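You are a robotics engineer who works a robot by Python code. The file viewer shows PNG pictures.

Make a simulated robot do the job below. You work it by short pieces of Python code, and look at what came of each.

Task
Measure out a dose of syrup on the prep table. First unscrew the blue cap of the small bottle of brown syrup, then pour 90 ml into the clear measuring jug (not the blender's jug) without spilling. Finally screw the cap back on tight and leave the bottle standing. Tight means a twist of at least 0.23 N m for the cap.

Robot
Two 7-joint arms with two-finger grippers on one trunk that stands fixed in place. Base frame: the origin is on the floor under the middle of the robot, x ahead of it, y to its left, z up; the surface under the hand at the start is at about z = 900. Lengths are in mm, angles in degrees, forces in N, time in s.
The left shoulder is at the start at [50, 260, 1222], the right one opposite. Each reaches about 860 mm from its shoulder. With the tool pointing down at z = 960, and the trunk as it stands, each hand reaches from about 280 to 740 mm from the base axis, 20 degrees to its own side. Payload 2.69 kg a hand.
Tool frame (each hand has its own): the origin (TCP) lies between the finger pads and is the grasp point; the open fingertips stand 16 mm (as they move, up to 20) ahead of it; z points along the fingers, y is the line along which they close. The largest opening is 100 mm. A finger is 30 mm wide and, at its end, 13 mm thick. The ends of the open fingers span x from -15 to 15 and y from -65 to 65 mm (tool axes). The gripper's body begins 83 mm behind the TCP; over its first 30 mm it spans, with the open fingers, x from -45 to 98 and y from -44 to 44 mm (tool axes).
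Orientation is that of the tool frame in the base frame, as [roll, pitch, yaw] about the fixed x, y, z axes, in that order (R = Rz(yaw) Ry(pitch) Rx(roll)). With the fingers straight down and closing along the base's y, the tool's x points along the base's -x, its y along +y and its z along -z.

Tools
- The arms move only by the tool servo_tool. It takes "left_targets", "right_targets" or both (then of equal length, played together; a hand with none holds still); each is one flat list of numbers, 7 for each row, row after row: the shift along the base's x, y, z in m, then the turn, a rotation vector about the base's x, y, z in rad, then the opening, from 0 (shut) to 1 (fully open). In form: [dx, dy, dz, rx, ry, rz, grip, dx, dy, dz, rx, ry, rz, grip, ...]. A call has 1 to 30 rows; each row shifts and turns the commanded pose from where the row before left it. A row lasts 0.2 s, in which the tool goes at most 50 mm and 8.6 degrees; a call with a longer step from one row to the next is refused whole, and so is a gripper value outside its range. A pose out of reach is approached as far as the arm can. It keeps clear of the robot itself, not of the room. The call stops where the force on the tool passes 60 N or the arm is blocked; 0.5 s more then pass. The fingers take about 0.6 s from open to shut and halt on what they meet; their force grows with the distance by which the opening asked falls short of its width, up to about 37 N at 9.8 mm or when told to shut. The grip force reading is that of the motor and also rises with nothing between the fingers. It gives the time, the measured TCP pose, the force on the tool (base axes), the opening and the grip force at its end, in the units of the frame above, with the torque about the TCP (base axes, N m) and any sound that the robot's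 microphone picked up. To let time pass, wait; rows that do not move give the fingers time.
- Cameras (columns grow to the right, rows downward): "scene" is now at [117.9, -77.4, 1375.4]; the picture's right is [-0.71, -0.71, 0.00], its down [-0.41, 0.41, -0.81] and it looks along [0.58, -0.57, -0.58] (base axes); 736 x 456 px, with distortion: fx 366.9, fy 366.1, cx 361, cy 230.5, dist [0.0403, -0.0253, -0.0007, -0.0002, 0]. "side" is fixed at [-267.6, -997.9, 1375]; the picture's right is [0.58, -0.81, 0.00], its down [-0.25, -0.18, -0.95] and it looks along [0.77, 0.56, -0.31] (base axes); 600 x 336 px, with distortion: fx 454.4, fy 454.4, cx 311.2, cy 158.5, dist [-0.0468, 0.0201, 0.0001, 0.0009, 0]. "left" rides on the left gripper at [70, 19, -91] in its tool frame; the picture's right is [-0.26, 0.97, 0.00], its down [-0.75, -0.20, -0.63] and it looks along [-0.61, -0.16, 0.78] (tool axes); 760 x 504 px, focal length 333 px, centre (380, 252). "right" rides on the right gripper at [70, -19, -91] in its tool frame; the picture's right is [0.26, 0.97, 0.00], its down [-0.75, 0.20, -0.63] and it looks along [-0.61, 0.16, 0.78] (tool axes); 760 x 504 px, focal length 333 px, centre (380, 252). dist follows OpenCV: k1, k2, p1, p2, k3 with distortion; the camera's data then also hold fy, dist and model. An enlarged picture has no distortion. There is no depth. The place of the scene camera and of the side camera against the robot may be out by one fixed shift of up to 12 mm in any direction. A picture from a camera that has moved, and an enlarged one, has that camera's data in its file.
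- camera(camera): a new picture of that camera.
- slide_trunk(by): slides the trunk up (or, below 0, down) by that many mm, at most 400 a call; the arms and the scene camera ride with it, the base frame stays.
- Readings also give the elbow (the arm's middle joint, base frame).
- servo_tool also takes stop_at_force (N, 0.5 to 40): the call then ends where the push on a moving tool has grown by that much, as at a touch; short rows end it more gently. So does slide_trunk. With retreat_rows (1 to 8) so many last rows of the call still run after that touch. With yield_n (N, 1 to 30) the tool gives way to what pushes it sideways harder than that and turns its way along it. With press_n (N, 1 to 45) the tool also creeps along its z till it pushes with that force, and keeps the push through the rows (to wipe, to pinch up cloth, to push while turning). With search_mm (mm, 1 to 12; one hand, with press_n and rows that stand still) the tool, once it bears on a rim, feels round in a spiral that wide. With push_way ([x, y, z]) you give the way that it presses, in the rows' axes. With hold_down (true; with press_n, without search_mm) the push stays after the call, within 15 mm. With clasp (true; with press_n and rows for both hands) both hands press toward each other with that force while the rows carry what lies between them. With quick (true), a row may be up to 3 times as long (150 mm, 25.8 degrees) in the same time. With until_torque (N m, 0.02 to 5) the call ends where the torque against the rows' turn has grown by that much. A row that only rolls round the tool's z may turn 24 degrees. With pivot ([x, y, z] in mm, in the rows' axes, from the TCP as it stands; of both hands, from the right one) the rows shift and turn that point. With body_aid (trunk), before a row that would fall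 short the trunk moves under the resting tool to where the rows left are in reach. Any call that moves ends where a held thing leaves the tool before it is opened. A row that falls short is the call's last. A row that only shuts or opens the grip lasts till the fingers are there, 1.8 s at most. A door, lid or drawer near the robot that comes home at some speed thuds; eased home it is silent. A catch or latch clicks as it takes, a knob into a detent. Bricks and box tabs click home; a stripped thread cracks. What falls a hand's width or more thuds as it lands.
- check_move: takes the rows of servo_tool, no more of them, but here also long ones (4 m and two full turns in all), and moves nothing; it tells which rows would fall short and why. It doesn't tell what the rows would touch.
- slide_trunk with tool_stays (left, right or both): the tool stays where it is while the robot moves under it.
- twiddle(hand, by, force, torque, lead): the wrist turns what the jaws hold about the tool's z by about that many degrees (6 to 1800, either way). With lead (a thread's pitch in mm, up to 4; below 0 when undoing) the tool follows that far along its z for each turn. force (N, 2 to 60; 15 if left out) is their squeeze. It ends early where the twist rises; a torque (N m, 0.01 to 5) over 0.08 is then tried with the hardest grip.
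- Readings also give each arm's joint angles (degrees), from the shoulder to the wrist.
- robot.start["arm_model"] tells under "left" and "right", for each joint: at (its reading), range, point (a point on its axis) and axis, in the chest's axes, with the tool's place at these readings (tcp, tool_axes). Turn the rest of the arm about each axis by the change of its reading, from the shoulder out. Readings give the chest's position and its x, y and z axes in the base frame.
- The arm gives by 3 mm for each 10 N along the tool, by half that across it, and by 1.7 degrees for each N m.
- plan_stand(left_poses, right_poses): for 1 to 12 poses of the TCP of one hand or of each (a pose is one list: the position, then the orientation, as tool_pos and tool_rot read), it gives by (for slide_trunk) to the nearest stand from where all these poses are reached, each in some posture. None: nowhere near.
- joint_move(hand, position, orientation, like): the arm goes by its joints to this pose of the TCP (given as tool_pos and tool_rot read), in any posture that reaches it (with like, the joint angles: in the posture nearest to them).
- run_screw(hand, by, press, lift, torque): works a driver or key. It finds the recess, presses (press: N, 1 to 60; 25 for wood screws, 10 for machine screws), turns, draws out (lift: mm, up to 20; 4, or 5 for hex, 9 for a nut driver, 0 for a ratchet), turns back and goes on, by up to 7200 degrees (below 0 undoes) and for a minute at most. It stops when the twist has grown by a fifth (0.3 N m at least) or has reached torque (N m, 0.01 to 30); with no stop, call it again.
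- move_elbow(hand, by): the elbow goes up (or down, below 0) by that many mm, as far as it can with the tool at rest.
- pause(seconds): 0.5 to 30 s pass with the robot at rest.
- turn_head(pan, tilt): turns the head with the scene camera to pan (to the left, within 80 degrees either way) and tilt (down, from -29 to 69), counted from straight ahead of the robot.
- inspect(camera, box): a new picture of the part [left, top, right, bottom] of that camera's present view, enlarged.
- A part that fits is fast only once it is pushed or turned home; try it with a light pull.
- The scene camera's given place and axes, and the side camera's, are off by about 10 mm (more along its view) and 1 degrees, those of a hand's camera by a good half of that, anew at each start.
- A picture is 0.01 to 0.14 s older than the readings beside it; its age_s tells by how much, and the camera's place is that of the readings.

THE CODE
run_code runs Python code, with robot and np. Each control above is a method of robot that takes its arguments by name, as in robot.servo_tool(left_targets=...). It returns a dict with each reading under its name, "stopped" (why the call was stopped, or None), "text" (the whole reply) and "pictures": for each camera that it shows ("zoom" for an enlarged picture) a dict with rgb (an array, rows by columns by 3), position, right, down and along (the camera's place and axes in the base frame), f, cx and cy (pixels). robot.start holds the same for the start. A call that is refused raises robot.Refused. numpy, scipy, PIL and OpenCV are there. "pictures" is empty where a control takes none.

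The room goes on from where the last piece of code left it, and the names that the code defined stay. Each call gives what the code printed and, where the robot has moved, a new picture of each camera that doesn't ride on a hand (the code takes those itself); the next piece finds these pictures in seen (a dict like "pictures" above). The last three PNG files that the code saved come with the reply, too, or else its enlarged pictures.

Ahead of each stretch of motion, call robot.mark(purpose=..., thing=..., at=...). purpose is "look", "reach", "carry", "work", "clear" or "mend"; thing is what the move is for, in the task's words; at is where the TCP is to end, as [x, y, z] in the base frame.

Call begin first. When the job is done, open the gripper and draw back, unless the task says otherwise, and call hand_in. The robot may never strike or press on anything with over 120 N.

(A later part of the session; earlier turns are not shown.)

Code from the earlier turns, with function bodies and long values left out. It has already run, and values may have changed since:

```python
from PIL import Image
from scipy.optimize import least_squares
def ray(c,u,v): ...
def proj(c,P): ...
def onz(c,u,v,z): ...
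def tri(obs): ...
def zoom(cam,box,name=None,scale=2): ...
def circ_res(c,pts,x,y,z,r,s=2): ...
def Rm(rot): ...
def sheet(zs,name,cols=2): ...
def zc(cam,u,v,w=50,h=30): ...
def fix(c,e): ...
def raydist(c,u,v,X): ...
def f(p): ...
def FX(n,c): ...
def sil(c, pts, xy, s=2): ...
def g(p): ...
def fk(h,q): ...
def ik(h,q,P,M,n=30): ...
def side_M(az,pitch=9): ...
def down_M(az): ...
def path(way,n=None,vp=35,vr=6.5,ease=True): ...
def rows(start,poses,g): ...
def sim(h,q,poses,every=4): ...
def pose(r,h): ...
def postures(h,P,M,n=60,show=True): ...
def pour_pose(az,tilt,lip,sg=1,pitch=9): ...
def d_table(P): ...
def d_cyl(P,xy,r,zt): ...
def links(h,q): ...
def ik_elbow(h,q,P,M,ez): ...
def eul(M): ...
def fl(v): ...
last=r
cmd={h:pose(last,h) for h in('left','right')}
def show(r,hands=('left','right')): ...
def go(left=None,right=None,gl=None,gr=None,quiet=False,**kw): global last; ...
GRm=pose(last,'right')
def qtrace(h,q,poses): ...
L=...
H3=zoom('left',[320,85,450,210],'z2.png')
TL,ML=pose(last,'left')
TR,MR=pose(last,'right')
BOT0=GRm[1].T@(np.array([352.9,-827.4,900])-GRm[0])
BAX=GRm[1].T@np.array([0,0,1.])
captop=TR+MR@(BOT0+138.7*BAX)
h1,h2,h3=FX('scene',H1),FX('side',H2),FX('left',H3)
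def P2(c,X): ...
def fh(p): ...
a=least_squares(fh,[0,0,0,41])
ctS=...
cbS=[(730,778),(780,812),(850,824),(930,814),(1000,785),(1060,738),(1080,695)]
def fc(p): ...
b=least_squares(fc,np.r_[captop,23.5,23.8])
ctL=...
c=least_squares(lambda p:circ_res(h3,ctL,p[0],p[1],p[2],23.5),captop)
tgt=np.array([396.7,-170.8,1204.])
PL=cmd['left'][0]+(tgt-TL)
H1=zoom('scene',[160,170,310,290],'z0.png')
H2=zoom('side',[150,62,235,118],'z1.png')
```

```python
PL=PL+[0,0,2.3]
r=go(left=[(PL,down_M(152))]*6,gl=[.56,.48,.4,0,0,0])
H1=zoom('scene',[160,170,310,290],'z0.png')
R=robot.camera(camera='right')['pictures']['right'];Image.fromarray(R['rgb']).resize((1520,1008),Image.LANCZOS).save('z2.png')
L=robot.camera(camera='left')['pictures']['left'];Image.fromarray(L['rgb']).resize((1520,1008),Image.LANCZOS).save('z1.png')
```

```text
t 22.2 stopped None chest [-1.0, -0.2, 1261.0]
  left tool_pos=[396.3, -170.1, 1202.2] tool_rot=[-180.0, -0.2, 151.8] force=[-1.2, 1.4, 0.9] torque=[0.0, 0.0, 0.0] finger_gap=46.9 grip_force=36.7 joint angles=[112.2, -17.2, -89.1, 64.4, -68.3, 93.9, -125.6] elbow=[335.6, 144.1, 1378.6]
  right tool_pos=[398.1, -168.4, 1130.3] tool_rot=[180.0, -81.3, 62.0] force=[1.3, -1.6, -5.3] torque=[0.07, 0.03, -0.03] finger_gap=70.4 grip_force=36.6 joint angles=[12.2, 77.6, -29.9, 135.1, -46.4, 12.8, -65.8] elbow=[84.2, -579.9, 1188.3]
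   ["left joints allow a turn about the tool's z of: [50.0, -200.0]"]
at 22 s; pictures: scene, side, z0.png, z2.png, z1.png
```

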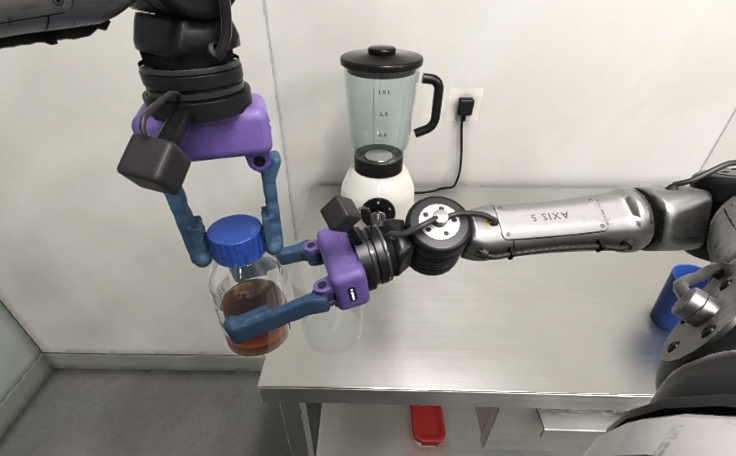

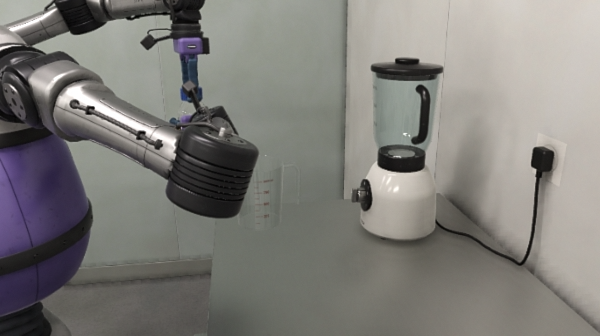

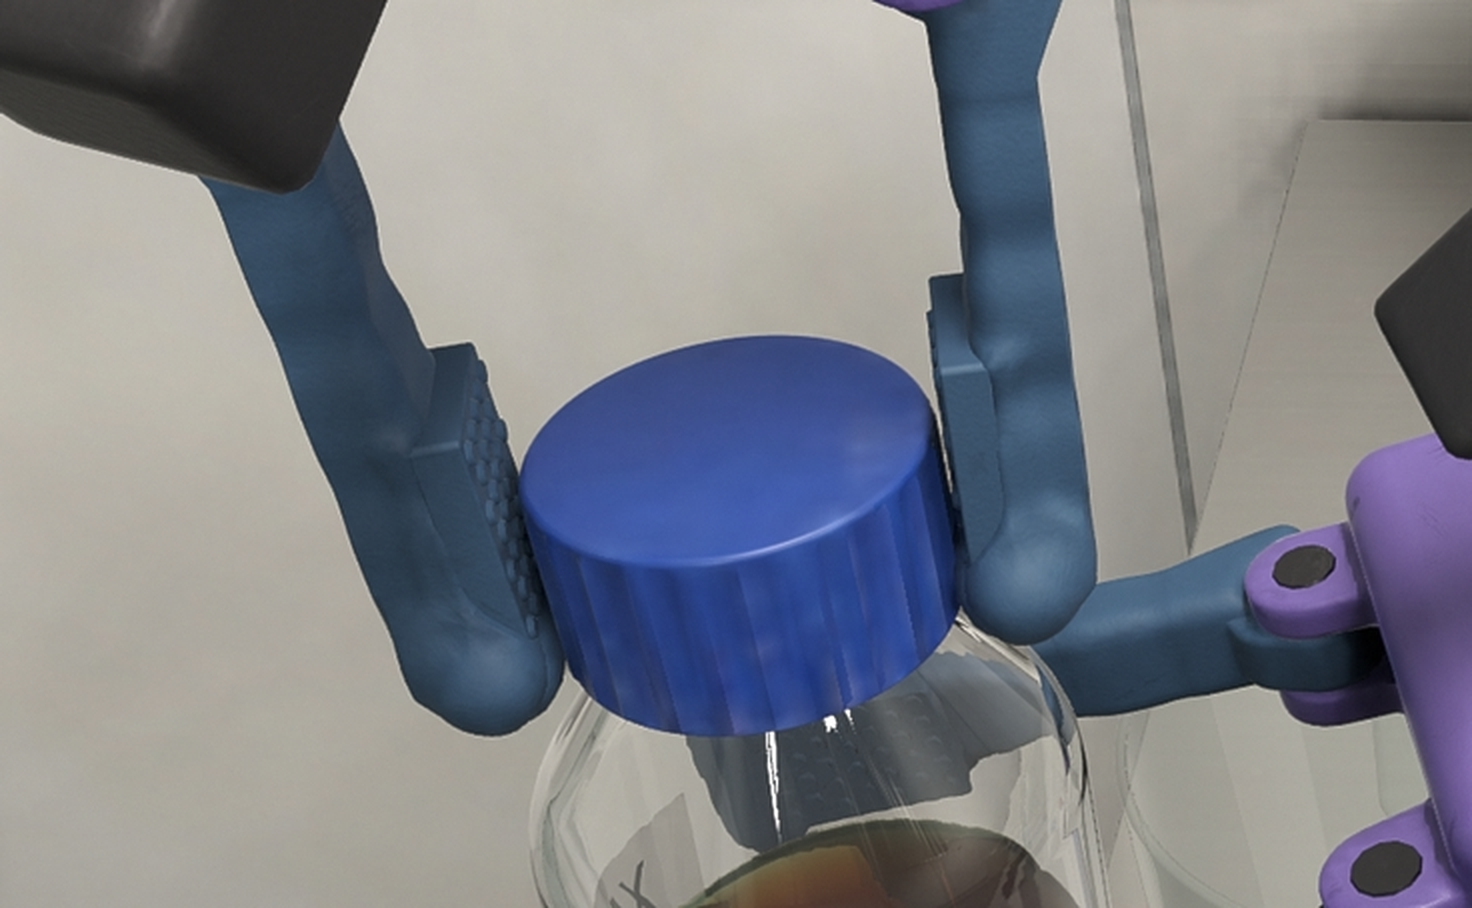

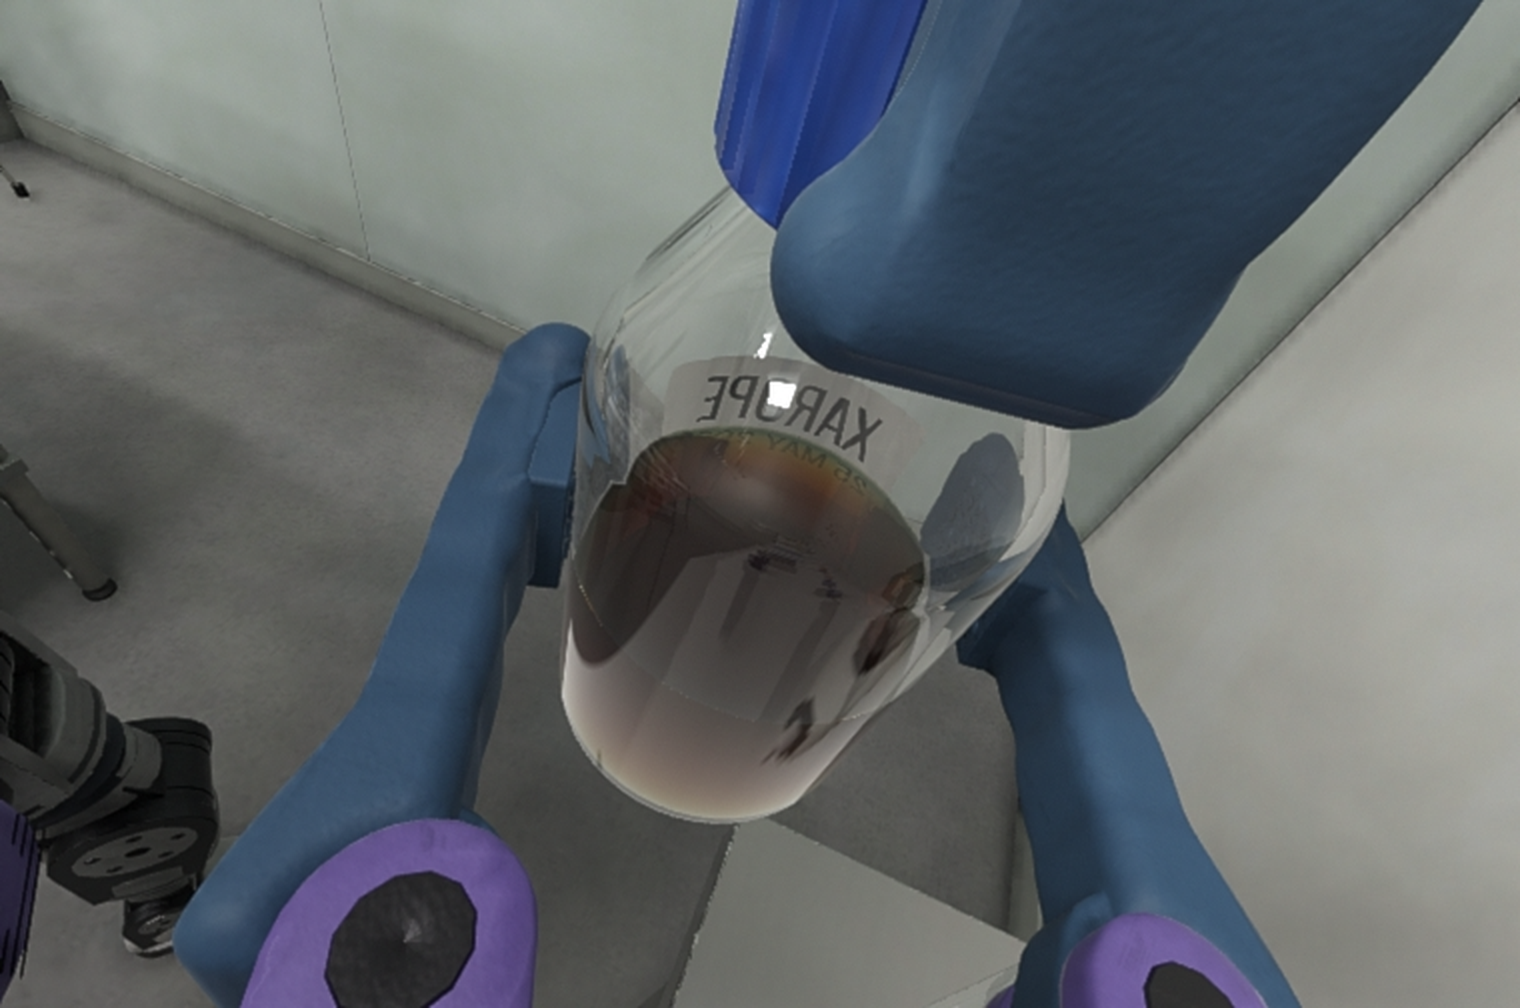

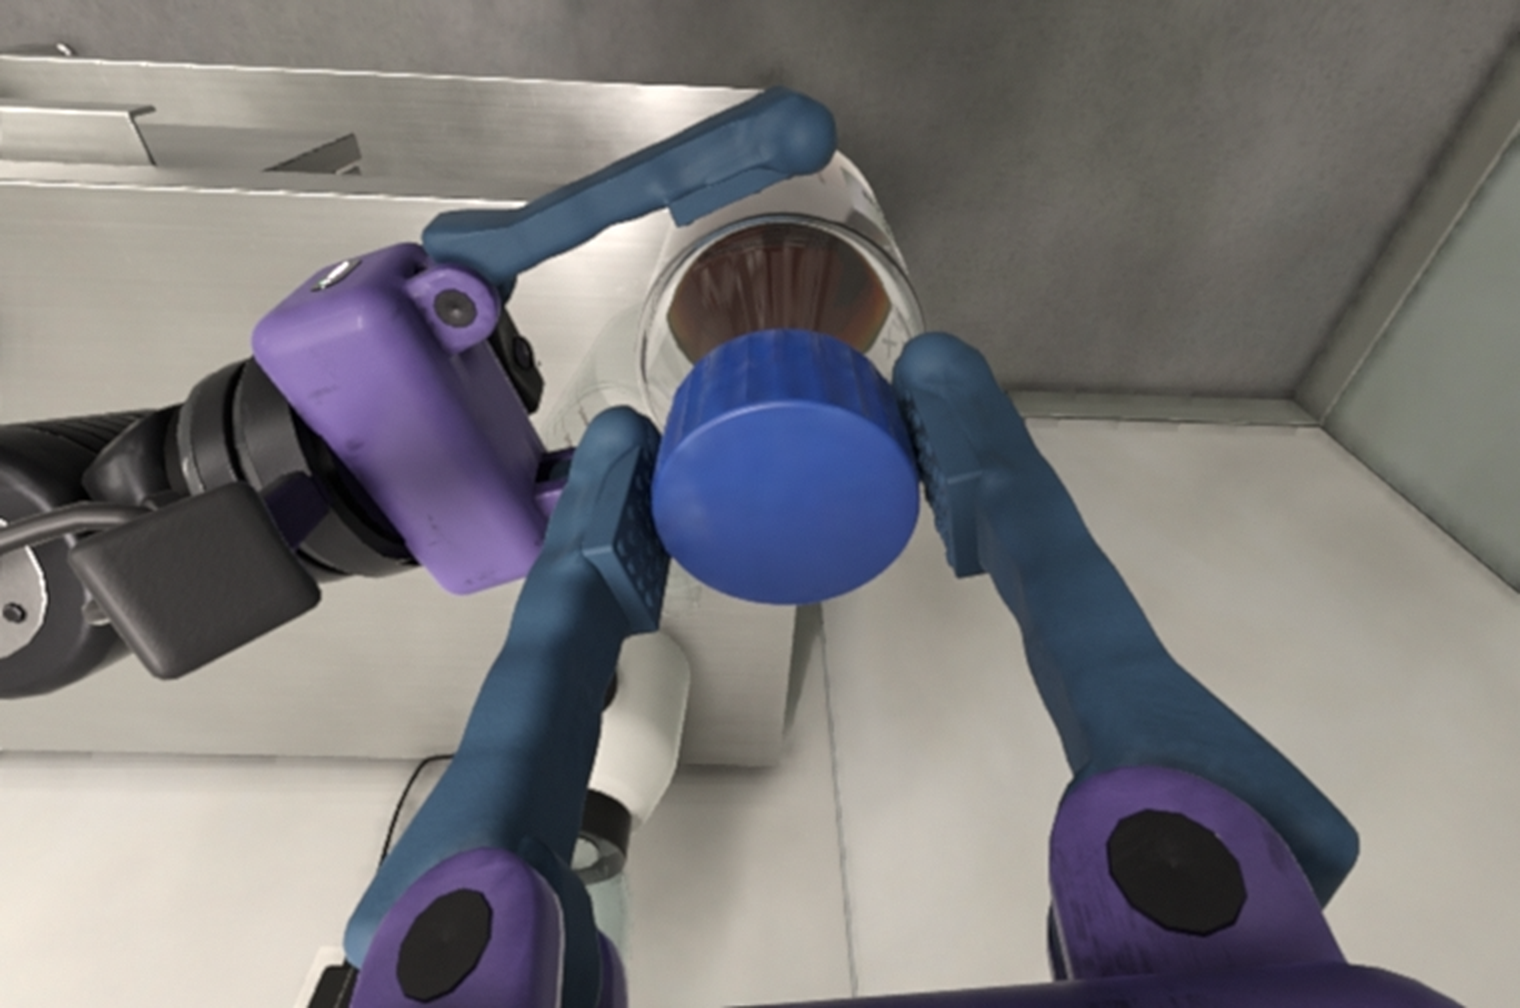

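```python
Lgrip=L;CAPR=pose(last,'right');CAPL=pose(last,'left')
def turn(azs,z0=0,lead=3.5,a0=152): return [(PL+[0,0,z0+(a-a0)/360*lead],down_M(a)) for a in azs]
def pics():
    global R,L
    R=robot.camera(camera='right')['pictures']['right'];L=robot.camera(camera='left')['pictures']['left']
    sheet([L,R,zoom('scene',[160,150,330,290]),zoom('side',[150,62,235,118])],'z0.png')
robot.mark(purpose='work',thing='blue cap',at=fl(tgt))
r=go(left=turn([155,160,168,180,195,212,229,242]),gl=0)
pics()
```

```text
t 24.2 stopped None chest [0.3, -0.4, 1262.9]
  left tool_pos=[395.1, -171.1, 1203.3] tool_rot=[-179.9, 0.1, -118.1] force=[2.3, 1.0, 0.9] torque=[-0.01, -0.12, -0.04] finger_gap=46.9 grip_force=36.5 joint angles=[119.9, -17.9, -98.6, 64.3, -56.8, 87.3, -38.8] elbow=[318.2, 139.1, 1412.8]
  right tool_pos=[397.3, -169.2, 1129.7] tool_rot=[179.5, -81.1, 62.5] force=[-3.1, 0.3, -5.5] torque=[0.02, -0.08, 0.05] finger_gap=70.4 grip_force=36.5 joint angles=[12.4, 77.6, -30.1, 135.1, -46.5, 13.0, -65.7] elbow=[83.3, -579.5, 1187.5]
   ["left joints allow a turn about the tool's z of: [140.0, -110.0]"]
at 24 s; pictures: scene, side, z0.png
```

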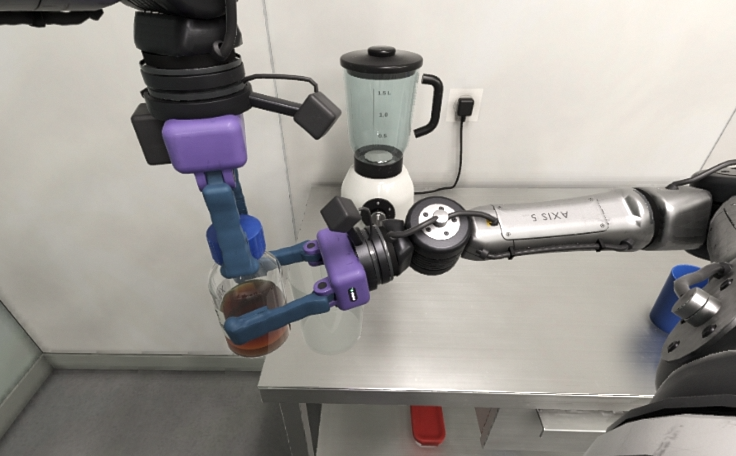

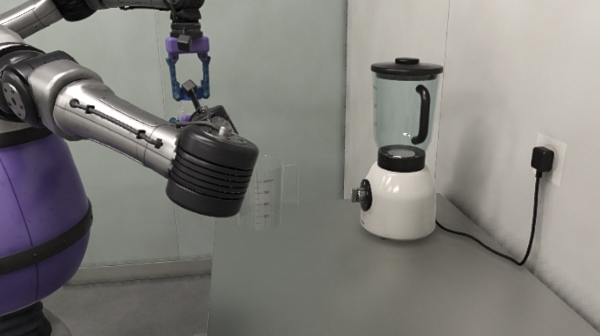

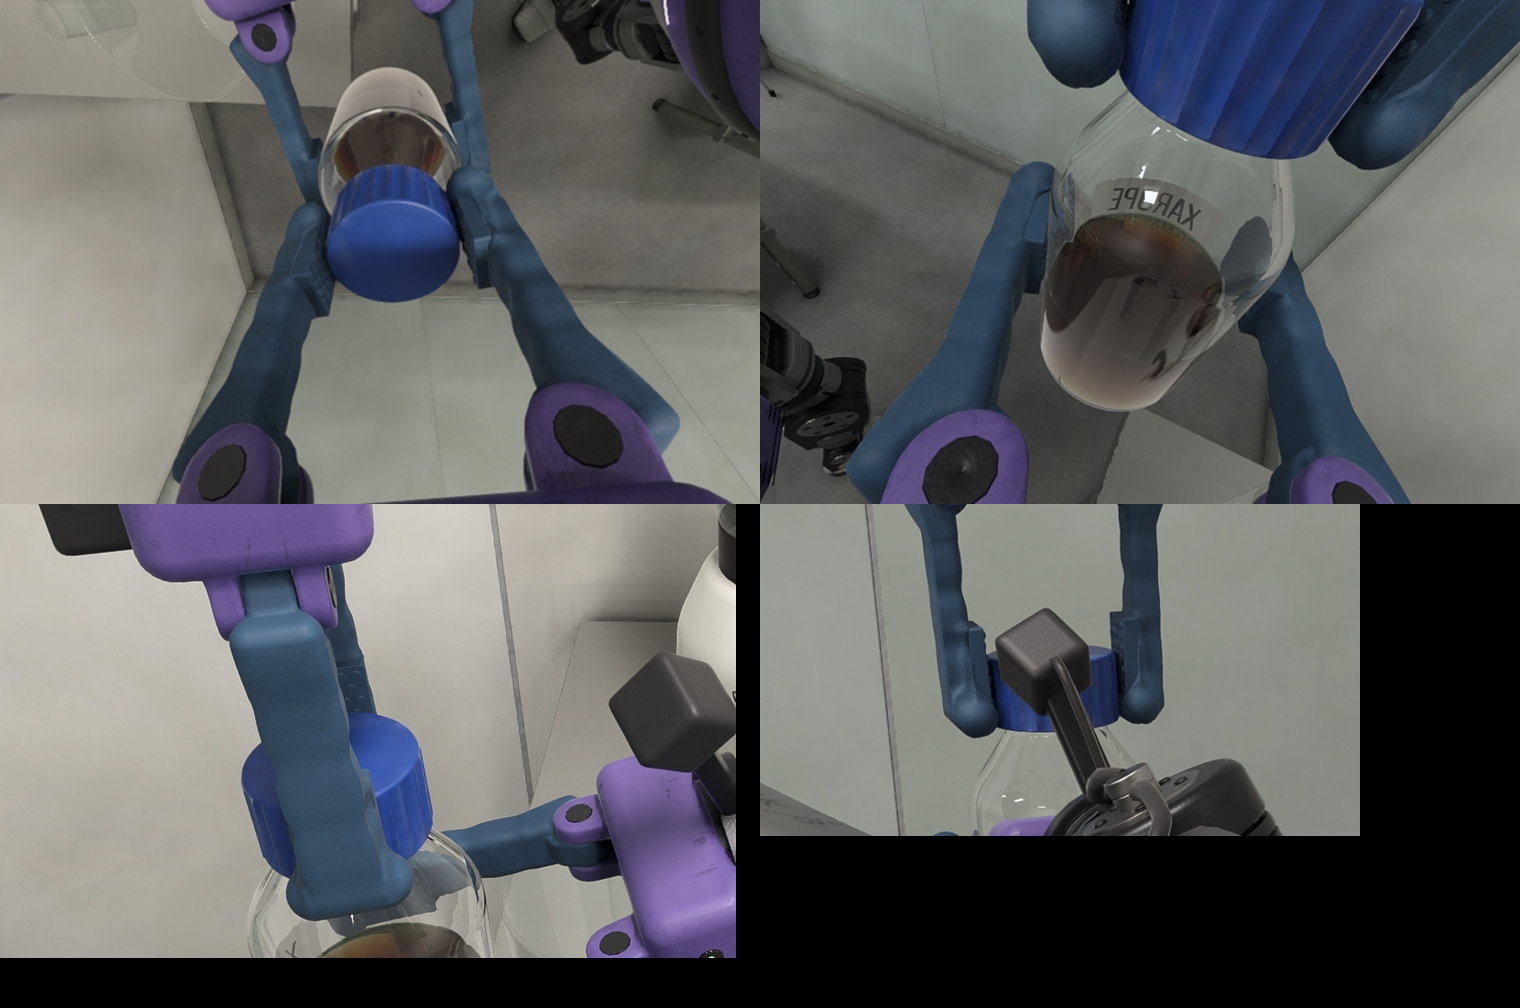

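```python
pt=turn([254,274,296,318,340,362,384,406,426,440])
t=robot.check_move(left_targets=rows(cmd['left'],pt,0))['text'];print(t)
if t.startswith('every'):
    r=go(left=pt,gl=0)
    pics()
```

```text
every row is in reach
t 26.6 stopped None chest [0.3, -0.1, 1262.6]
  left tool_pos=[395.8, -170.2, 1207.5] tool_rot=[179.9, -0.1, 80.0] force=[4.2, 2.3, 0.8] torque=[0.16, -0.02, -0.04] finger_gap=46.9 grip_force=36.5 joint angles=[131.3, -20.7, -112.7, 64.4, -38.0, 79.2, 151.5] elbow=[279.9, 127.0, 1455.7]
  right tool_pos=[397.3, -169.1, 1129.6] tool_rot=[176.6, -81.2, 65.4] force=[-3.1, -2.4, -5.7] torque=[0.09, -0.3, 0.05] finger_gap=70.4 grip_force=36.3 joint angles=[11.8, 77.5, -29.6, 135.1, -46.4, 12.9, -66.4] elbow=[84.9, -576.7, 1187.2]
   ["left joints allow a turn about the tool's z of: [330.0, 0.0]"]
at 27 s; pictures: scene, side, z0.png
```

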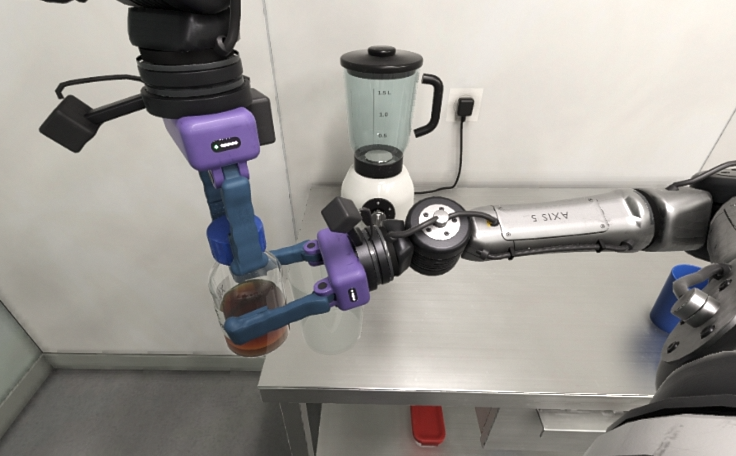

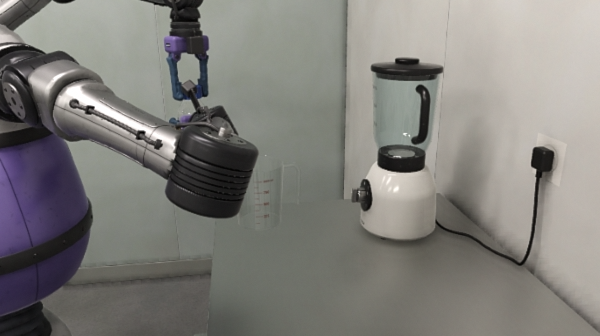

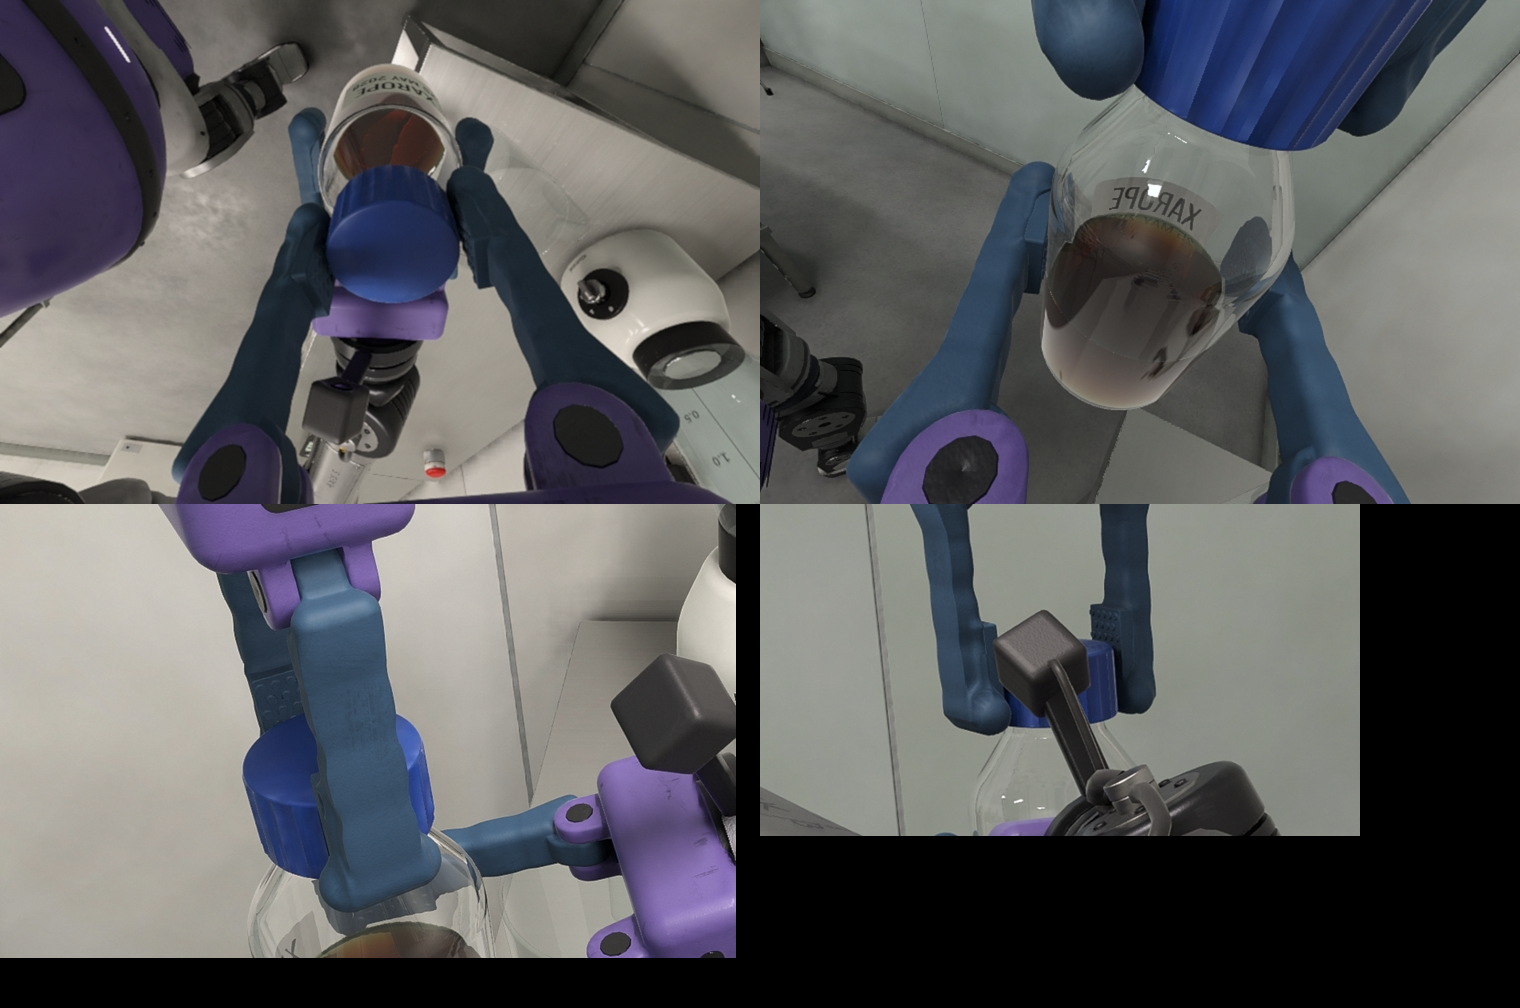

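```python
PL=PL+[0.8,0.5,0]
pt=[turn([440],z0=z)[0] for z in(1,2,3,4)]
r=go(left=pt,gl=0,stop_at_force=5)
pics()
```

```text
t 27.6 stopped None chest [0.4, -0.2, 1262.6]
  left tool_pos=[396.3, -170.4, 1207.7] tool_rot=[179.8, -0.3, 80.3] force=[3.9, 1.4, -3.2] torque=[0.08, -0.06, -0.08] finger_gap=46.9 grip_force=36.7 joint angles=[131.5, -20.9, -112.7, 64.0, -38.0, 79.5, 151.7] elbow=[281.0, 123.1, 1458.1]
  right tool_pos=[398.2, -168.3, 1131.7] tool_rot=[176.8, -81.4, 65.1] force=[-4.0, -2.6, -2.0] torque=[0.08, -0.25, 0.02] finger_gap=70.4 grip_force=36.1 joint angles=[11.9, 77.6, -29.5, 135.2, -46.3, 12.9, -66.2] elbow=[84.9, -576.7, 1187.2]
   ["left joints allow a turn about the tool's z of: [330.0, 0.0]"]
at 28 s; pictures: scene, side, z0.png
```

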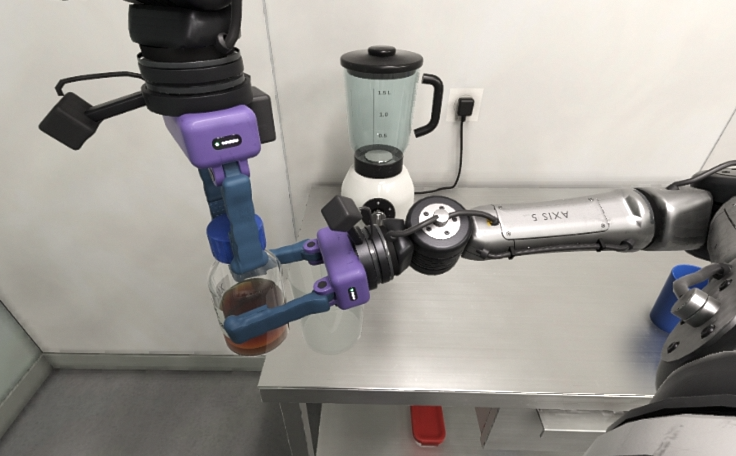

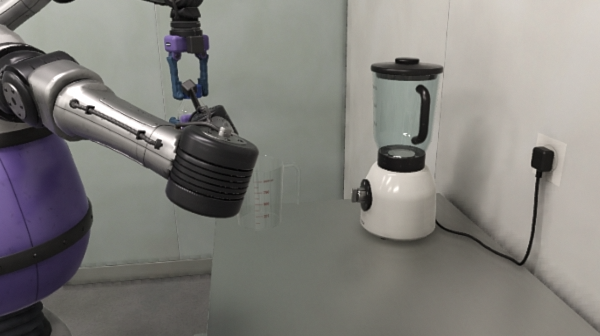

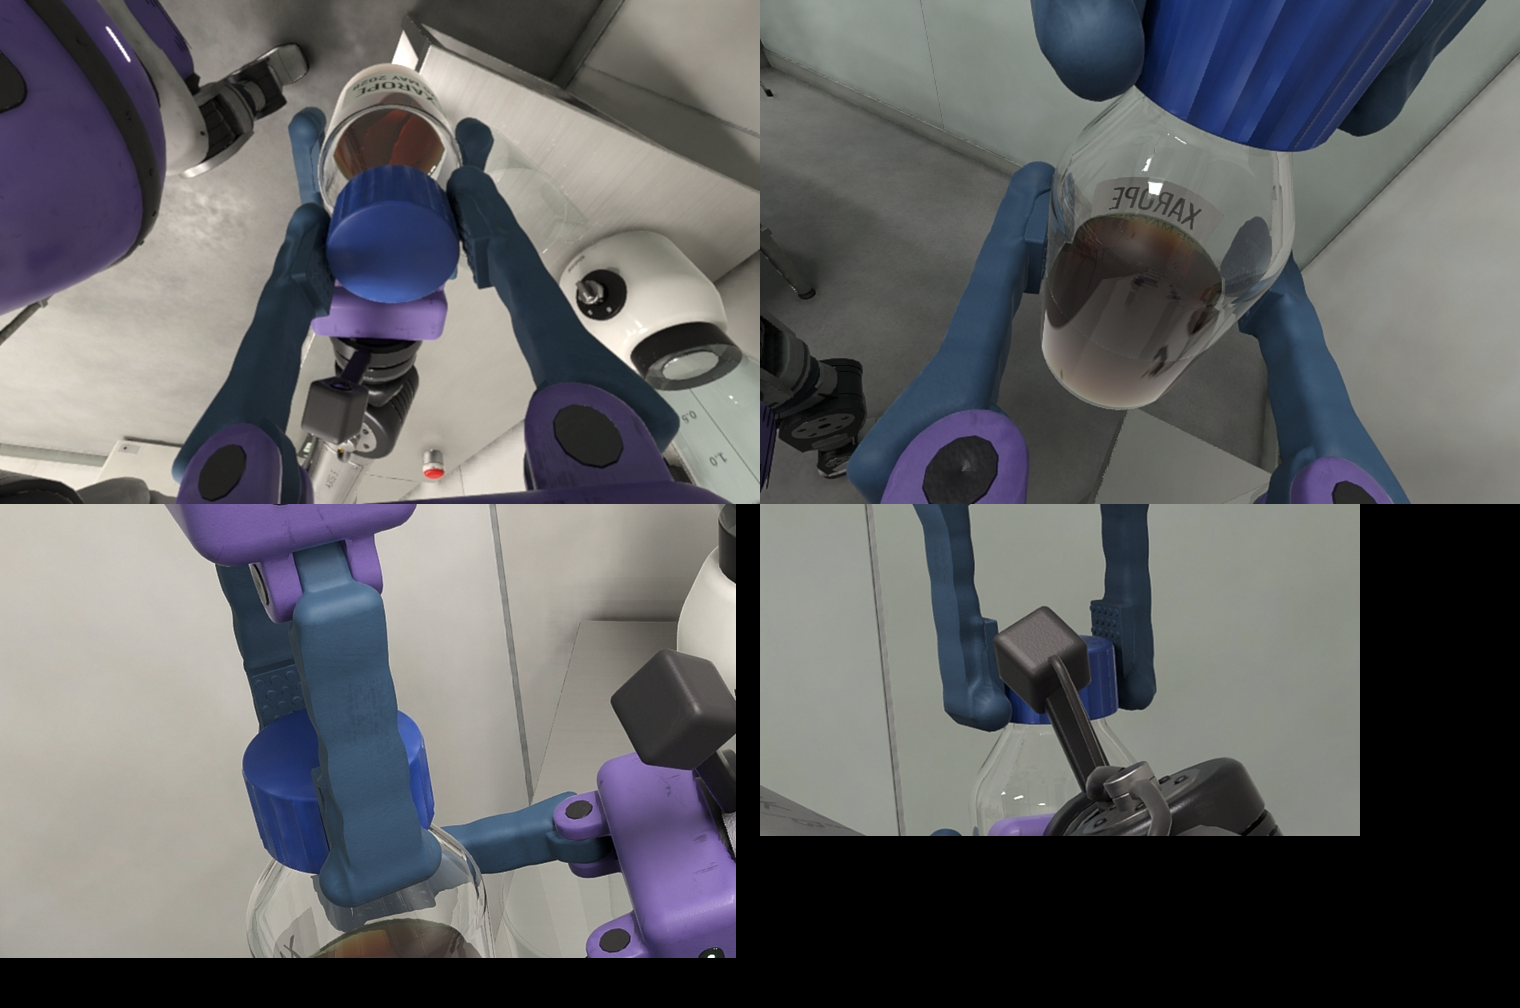

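```python
PL=PL+[0.4,0.3,0]
zc1=2.8
def at(az,z): return (PL+[0,0,z],down_M(az))
r=go(left=[at(440,zc1+1),at(440,zc1),at(440,zc1)],gl=[0,.58,.58],quiet=True);print(r['left_finger_gap'],r['left_force'])
pt=[at(a,zc1) for a in [428]+list(np.linspace(406,164,12))+[152]]
t=robot.check_move(left_targets=rows(cmd['left'],pt,.58))['text'];print(t)
if t.startswith('every') and r['left_finger_gap']>55:
    r=go(left=pt+[pt[-1]]*4,gl=[.58]*len(pt)+[.48,.4,0,0])
    pics()
```

```text
58.2 [0.1, 0.1, 0.2]
every row is in reach
t 33.0 stopped None chest [1.2, -1.4, 1261.7]
  left tool_pos=[395.2, -170.4, 1206.7] tool_rot=[-179.8, -0.2, 151.8] force=[-1.6, -0.8, 0.1] torque=[-0.02, 0.02, -0.01] finger_gap=45.7 grip_force=36.8 joint angles=[107.7, -17.6, -83.0, 64.2, -75.1, 98.5, -124.3] elbow=[343.0, 142.2, 1355.9]
  right tool_pos=[398.6, -169.2, 1129.9] tool_rot=[179.9, -81.0, 62.0] force=[1.8, 0.6, -3.6] torque=[0.01, 0.03, 0.0] finger_gap=70.4 grip_force=36.2 joint angles=[12.9, 77.8, -30.5, 135.1, -46.8, 12.9, -65.1] elbow=[85.0, -580.8, 1190.5]
   ["left joints allow a turn about the tool's z of: [50.0, -300.0]"]
at 33 s; pictures: scene, side, z0.png
```

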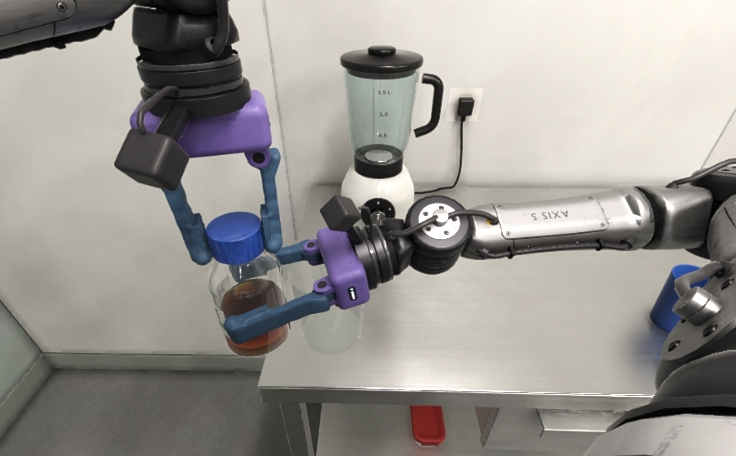

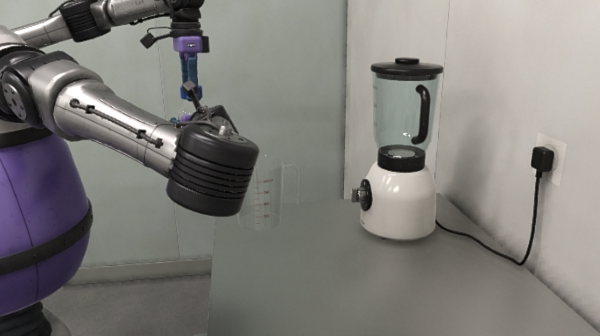

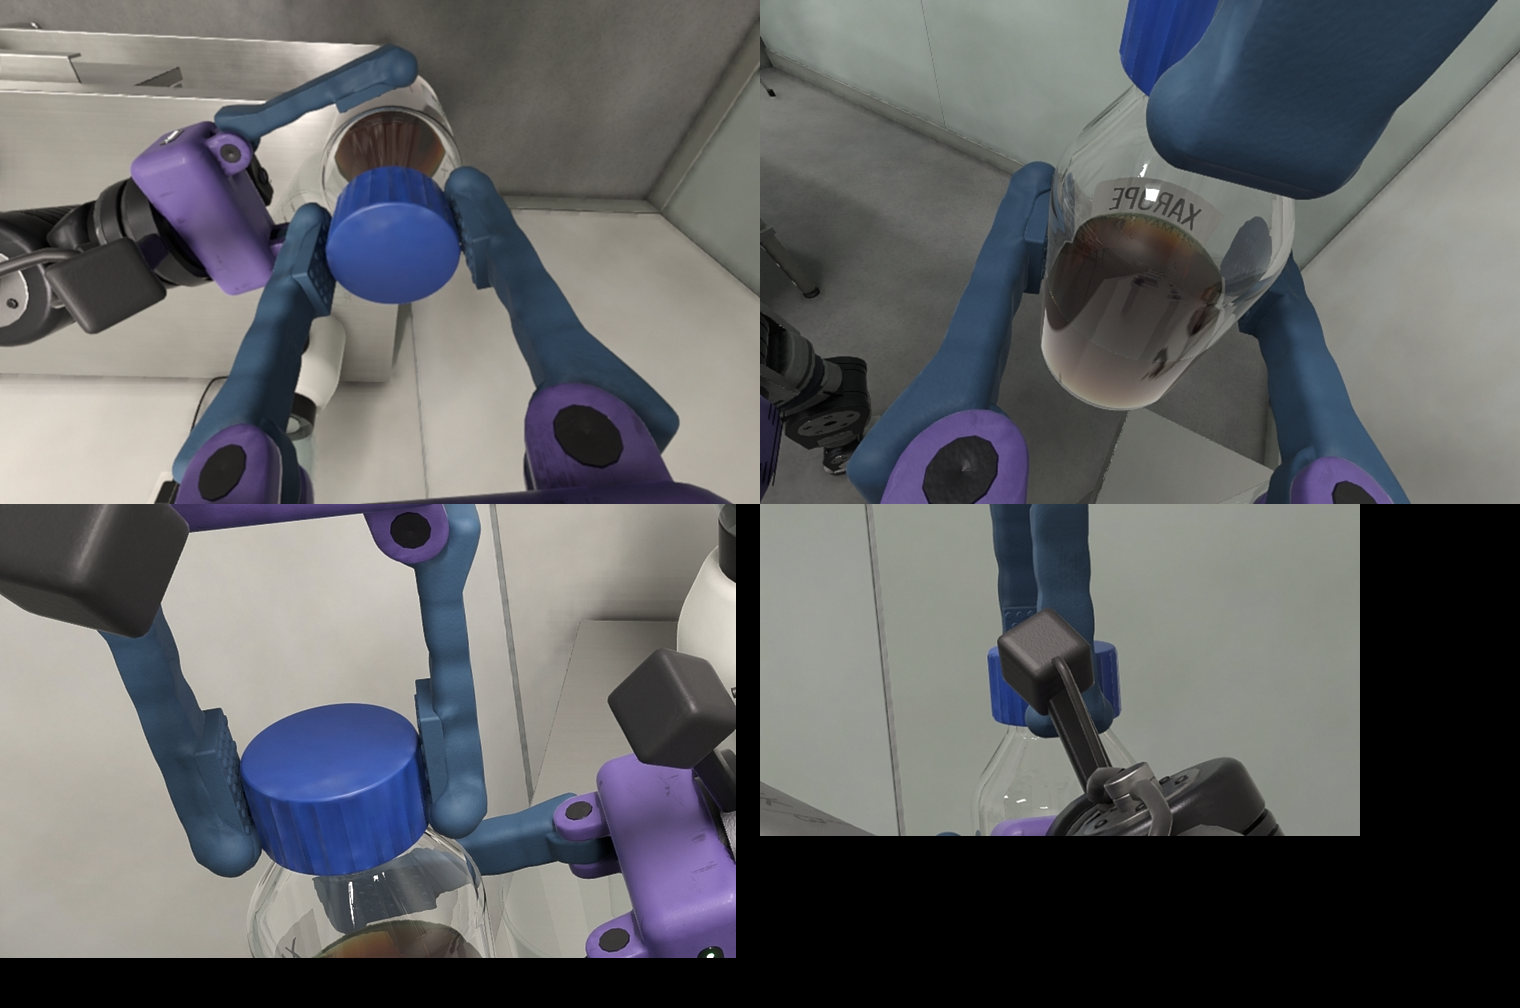

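```python
Lgrip2=L
azs=[164]+list(np.linspace(186,428,12))+[440]
pt=[at(a,zc1+(a-152)/288*(2.8+4)) for a in azs]
t=robot.check_move(left_targets=rows(cmd['left'],pt,0))['text'];print(t)
if t.startswith('every'):
    r=go(left=pt,gl=0)
    pics()
```

```text
every row is in reach
t 36.2 stopped None chest [1.1, -1.4, 1261.4]
  left tool_pos=[395.3, -169.7, 1212.2] tool_rot=[-180.0, 0.2, 79.9] force=[0.9, 0.3, 0.4] torque=[0.01, 0.0, -0.03] finger_gap=45.7 grip_force=36.5 joint angles=[130.6, -20.0, -111.0, 63.9, -39.6, 80.6, 151.9] elbow=[283.2, 129.8, 1453.8]
  right tool_pos=[398.3, -169.0, 1130.1] tool_rot=[178.9, -81.2, 63.1] force=[-0.2, 0.1, -5.3] torque=[-0.01, -0.03, -0.04] finger_gap=70.4 grip_force=36.0 joint angles=[12.7, 77.8, -30.2, 135.1, -46.7, 12.9, -65.4] elbow=[84.6, -580.8, 1189.6]
   ["left joints allow a turn about the tool's z of: [330.0, -10.0]"]
at 36 s; pictures: scene, side, z0.png
```

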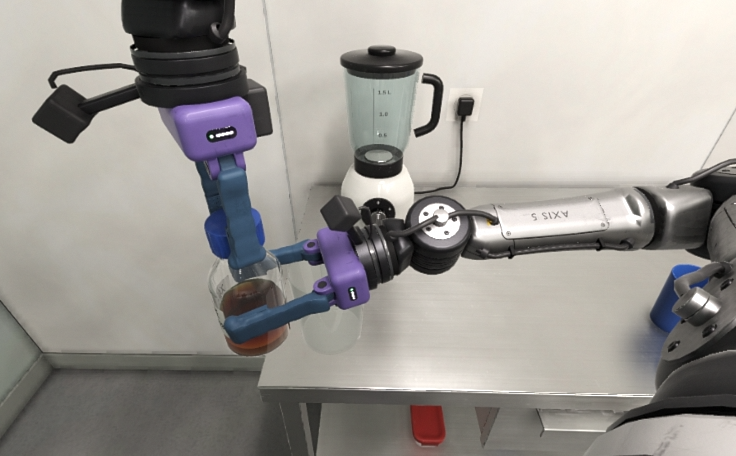

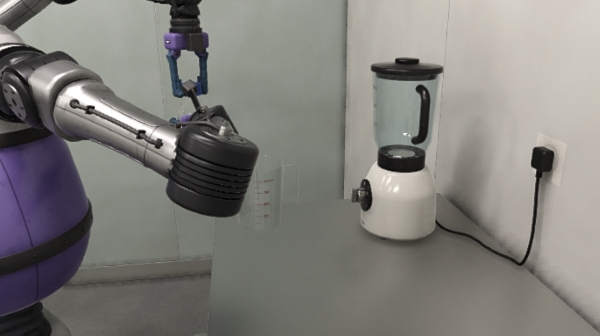

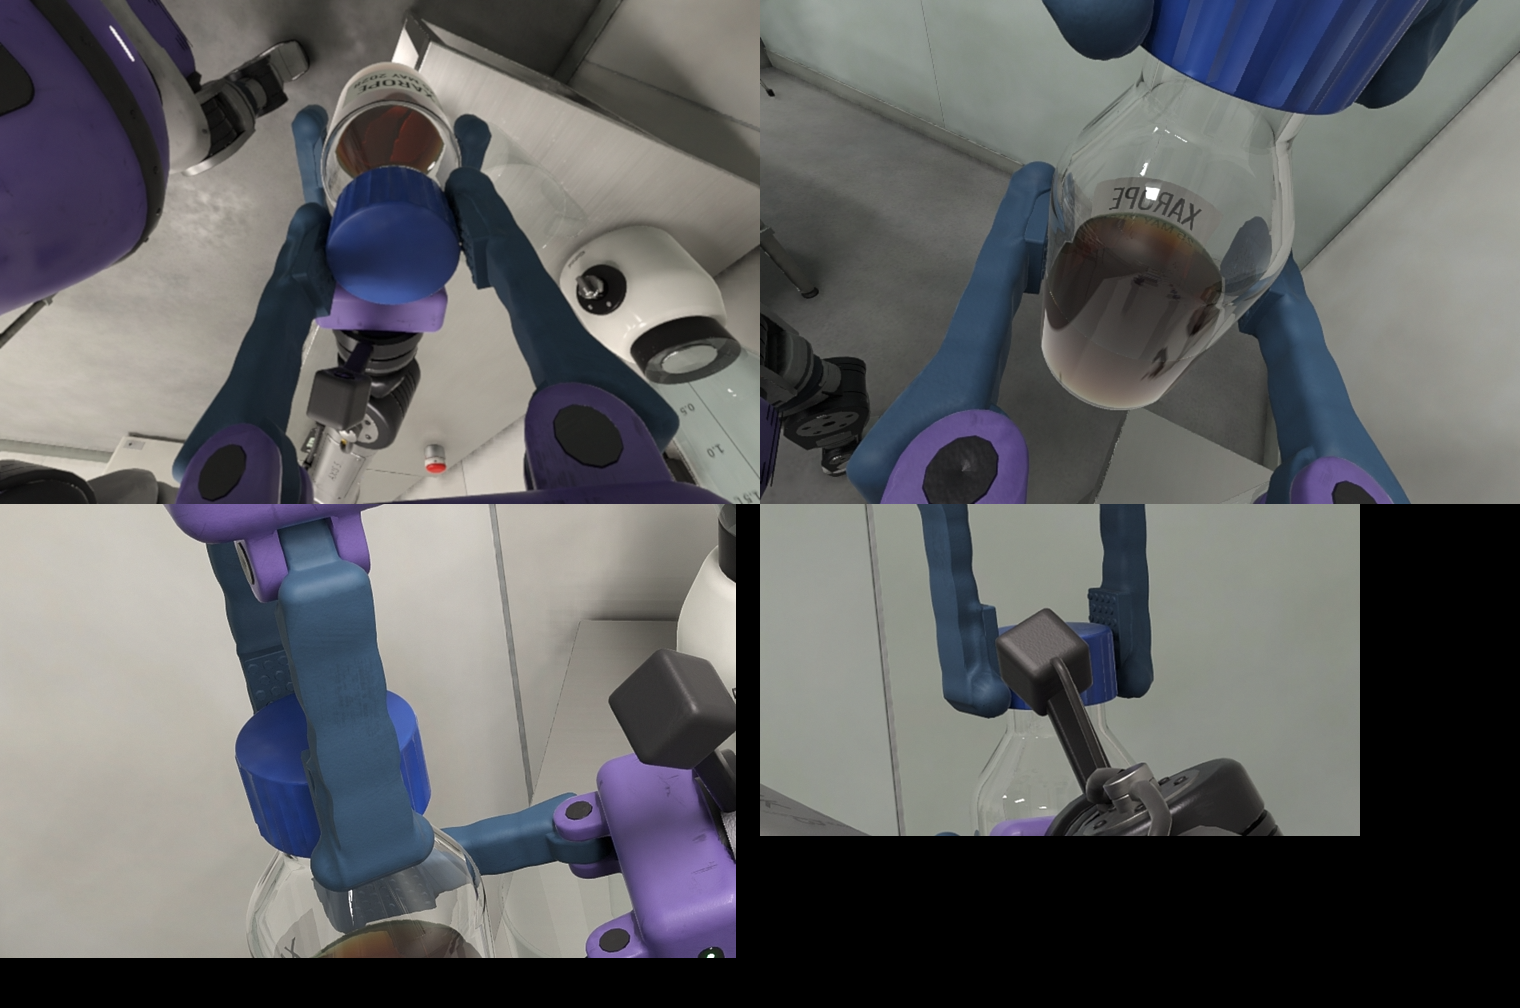

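```python
FREE_L=pose(last,'left');FREE_R=pose(last,'right');zfree=zc1+6.8;Rfree=R;Lfree=L
pt=[at(440,zfree+z) for z in(4,9,14,19,24,29,34,38)]
t=robot.check_move(left_targets=rows(cmd['left'],pt,0))['text'];print(t)
robot.mark(purpose='carry',thing='blue cap',at=fl(FREE_L[0]+[0,0,38]))
r=go(left=pt,gl=0,stop_at_force=6)
pics()
N1=zoom('scene',[190,195,310,365],'z1.png')
N2=zoom('scene',[195,205,280,275],'z2.png')
```

```text
every row is in reach
t 38.3 stopped None chest [1.2, -1.4, 1261.4]
  left tool_pos=[396.4, -171.5, 1252.6] tool_rot=[-180.0, 0.2, 79.9] force=[0.5, 0.8, -0.3] torque=[0.02, 0.01, -0.03] finger_gap=45.7 grip_force=36.4 joint angles=[132.7, -20.4, -108.9, 59.0, -38.2, 85.9, 150.3] elbow=[276.4, 125.6, 1462.5]
  right tool_pos=[398.4, -169.1, 1130.1] tool_rot=[179.3, -81.0, 62.7] force=[0.0, 0.3, -4.5] torque=[0.0, 0.0, 0.02] finger_gap=70.4 grip_force=36.1 joint angles=[12.8, 77.8, -30.3, 135.1, -46.7, 12.9, -65.2] elbow=[84.6, -580.8, 1189.6]
   ["left joints allow a turn about the tool's z of: [330.0, 0.0]"]
at 38 s; pictures: scene, side, z0.png, z1.png, z2.png
```

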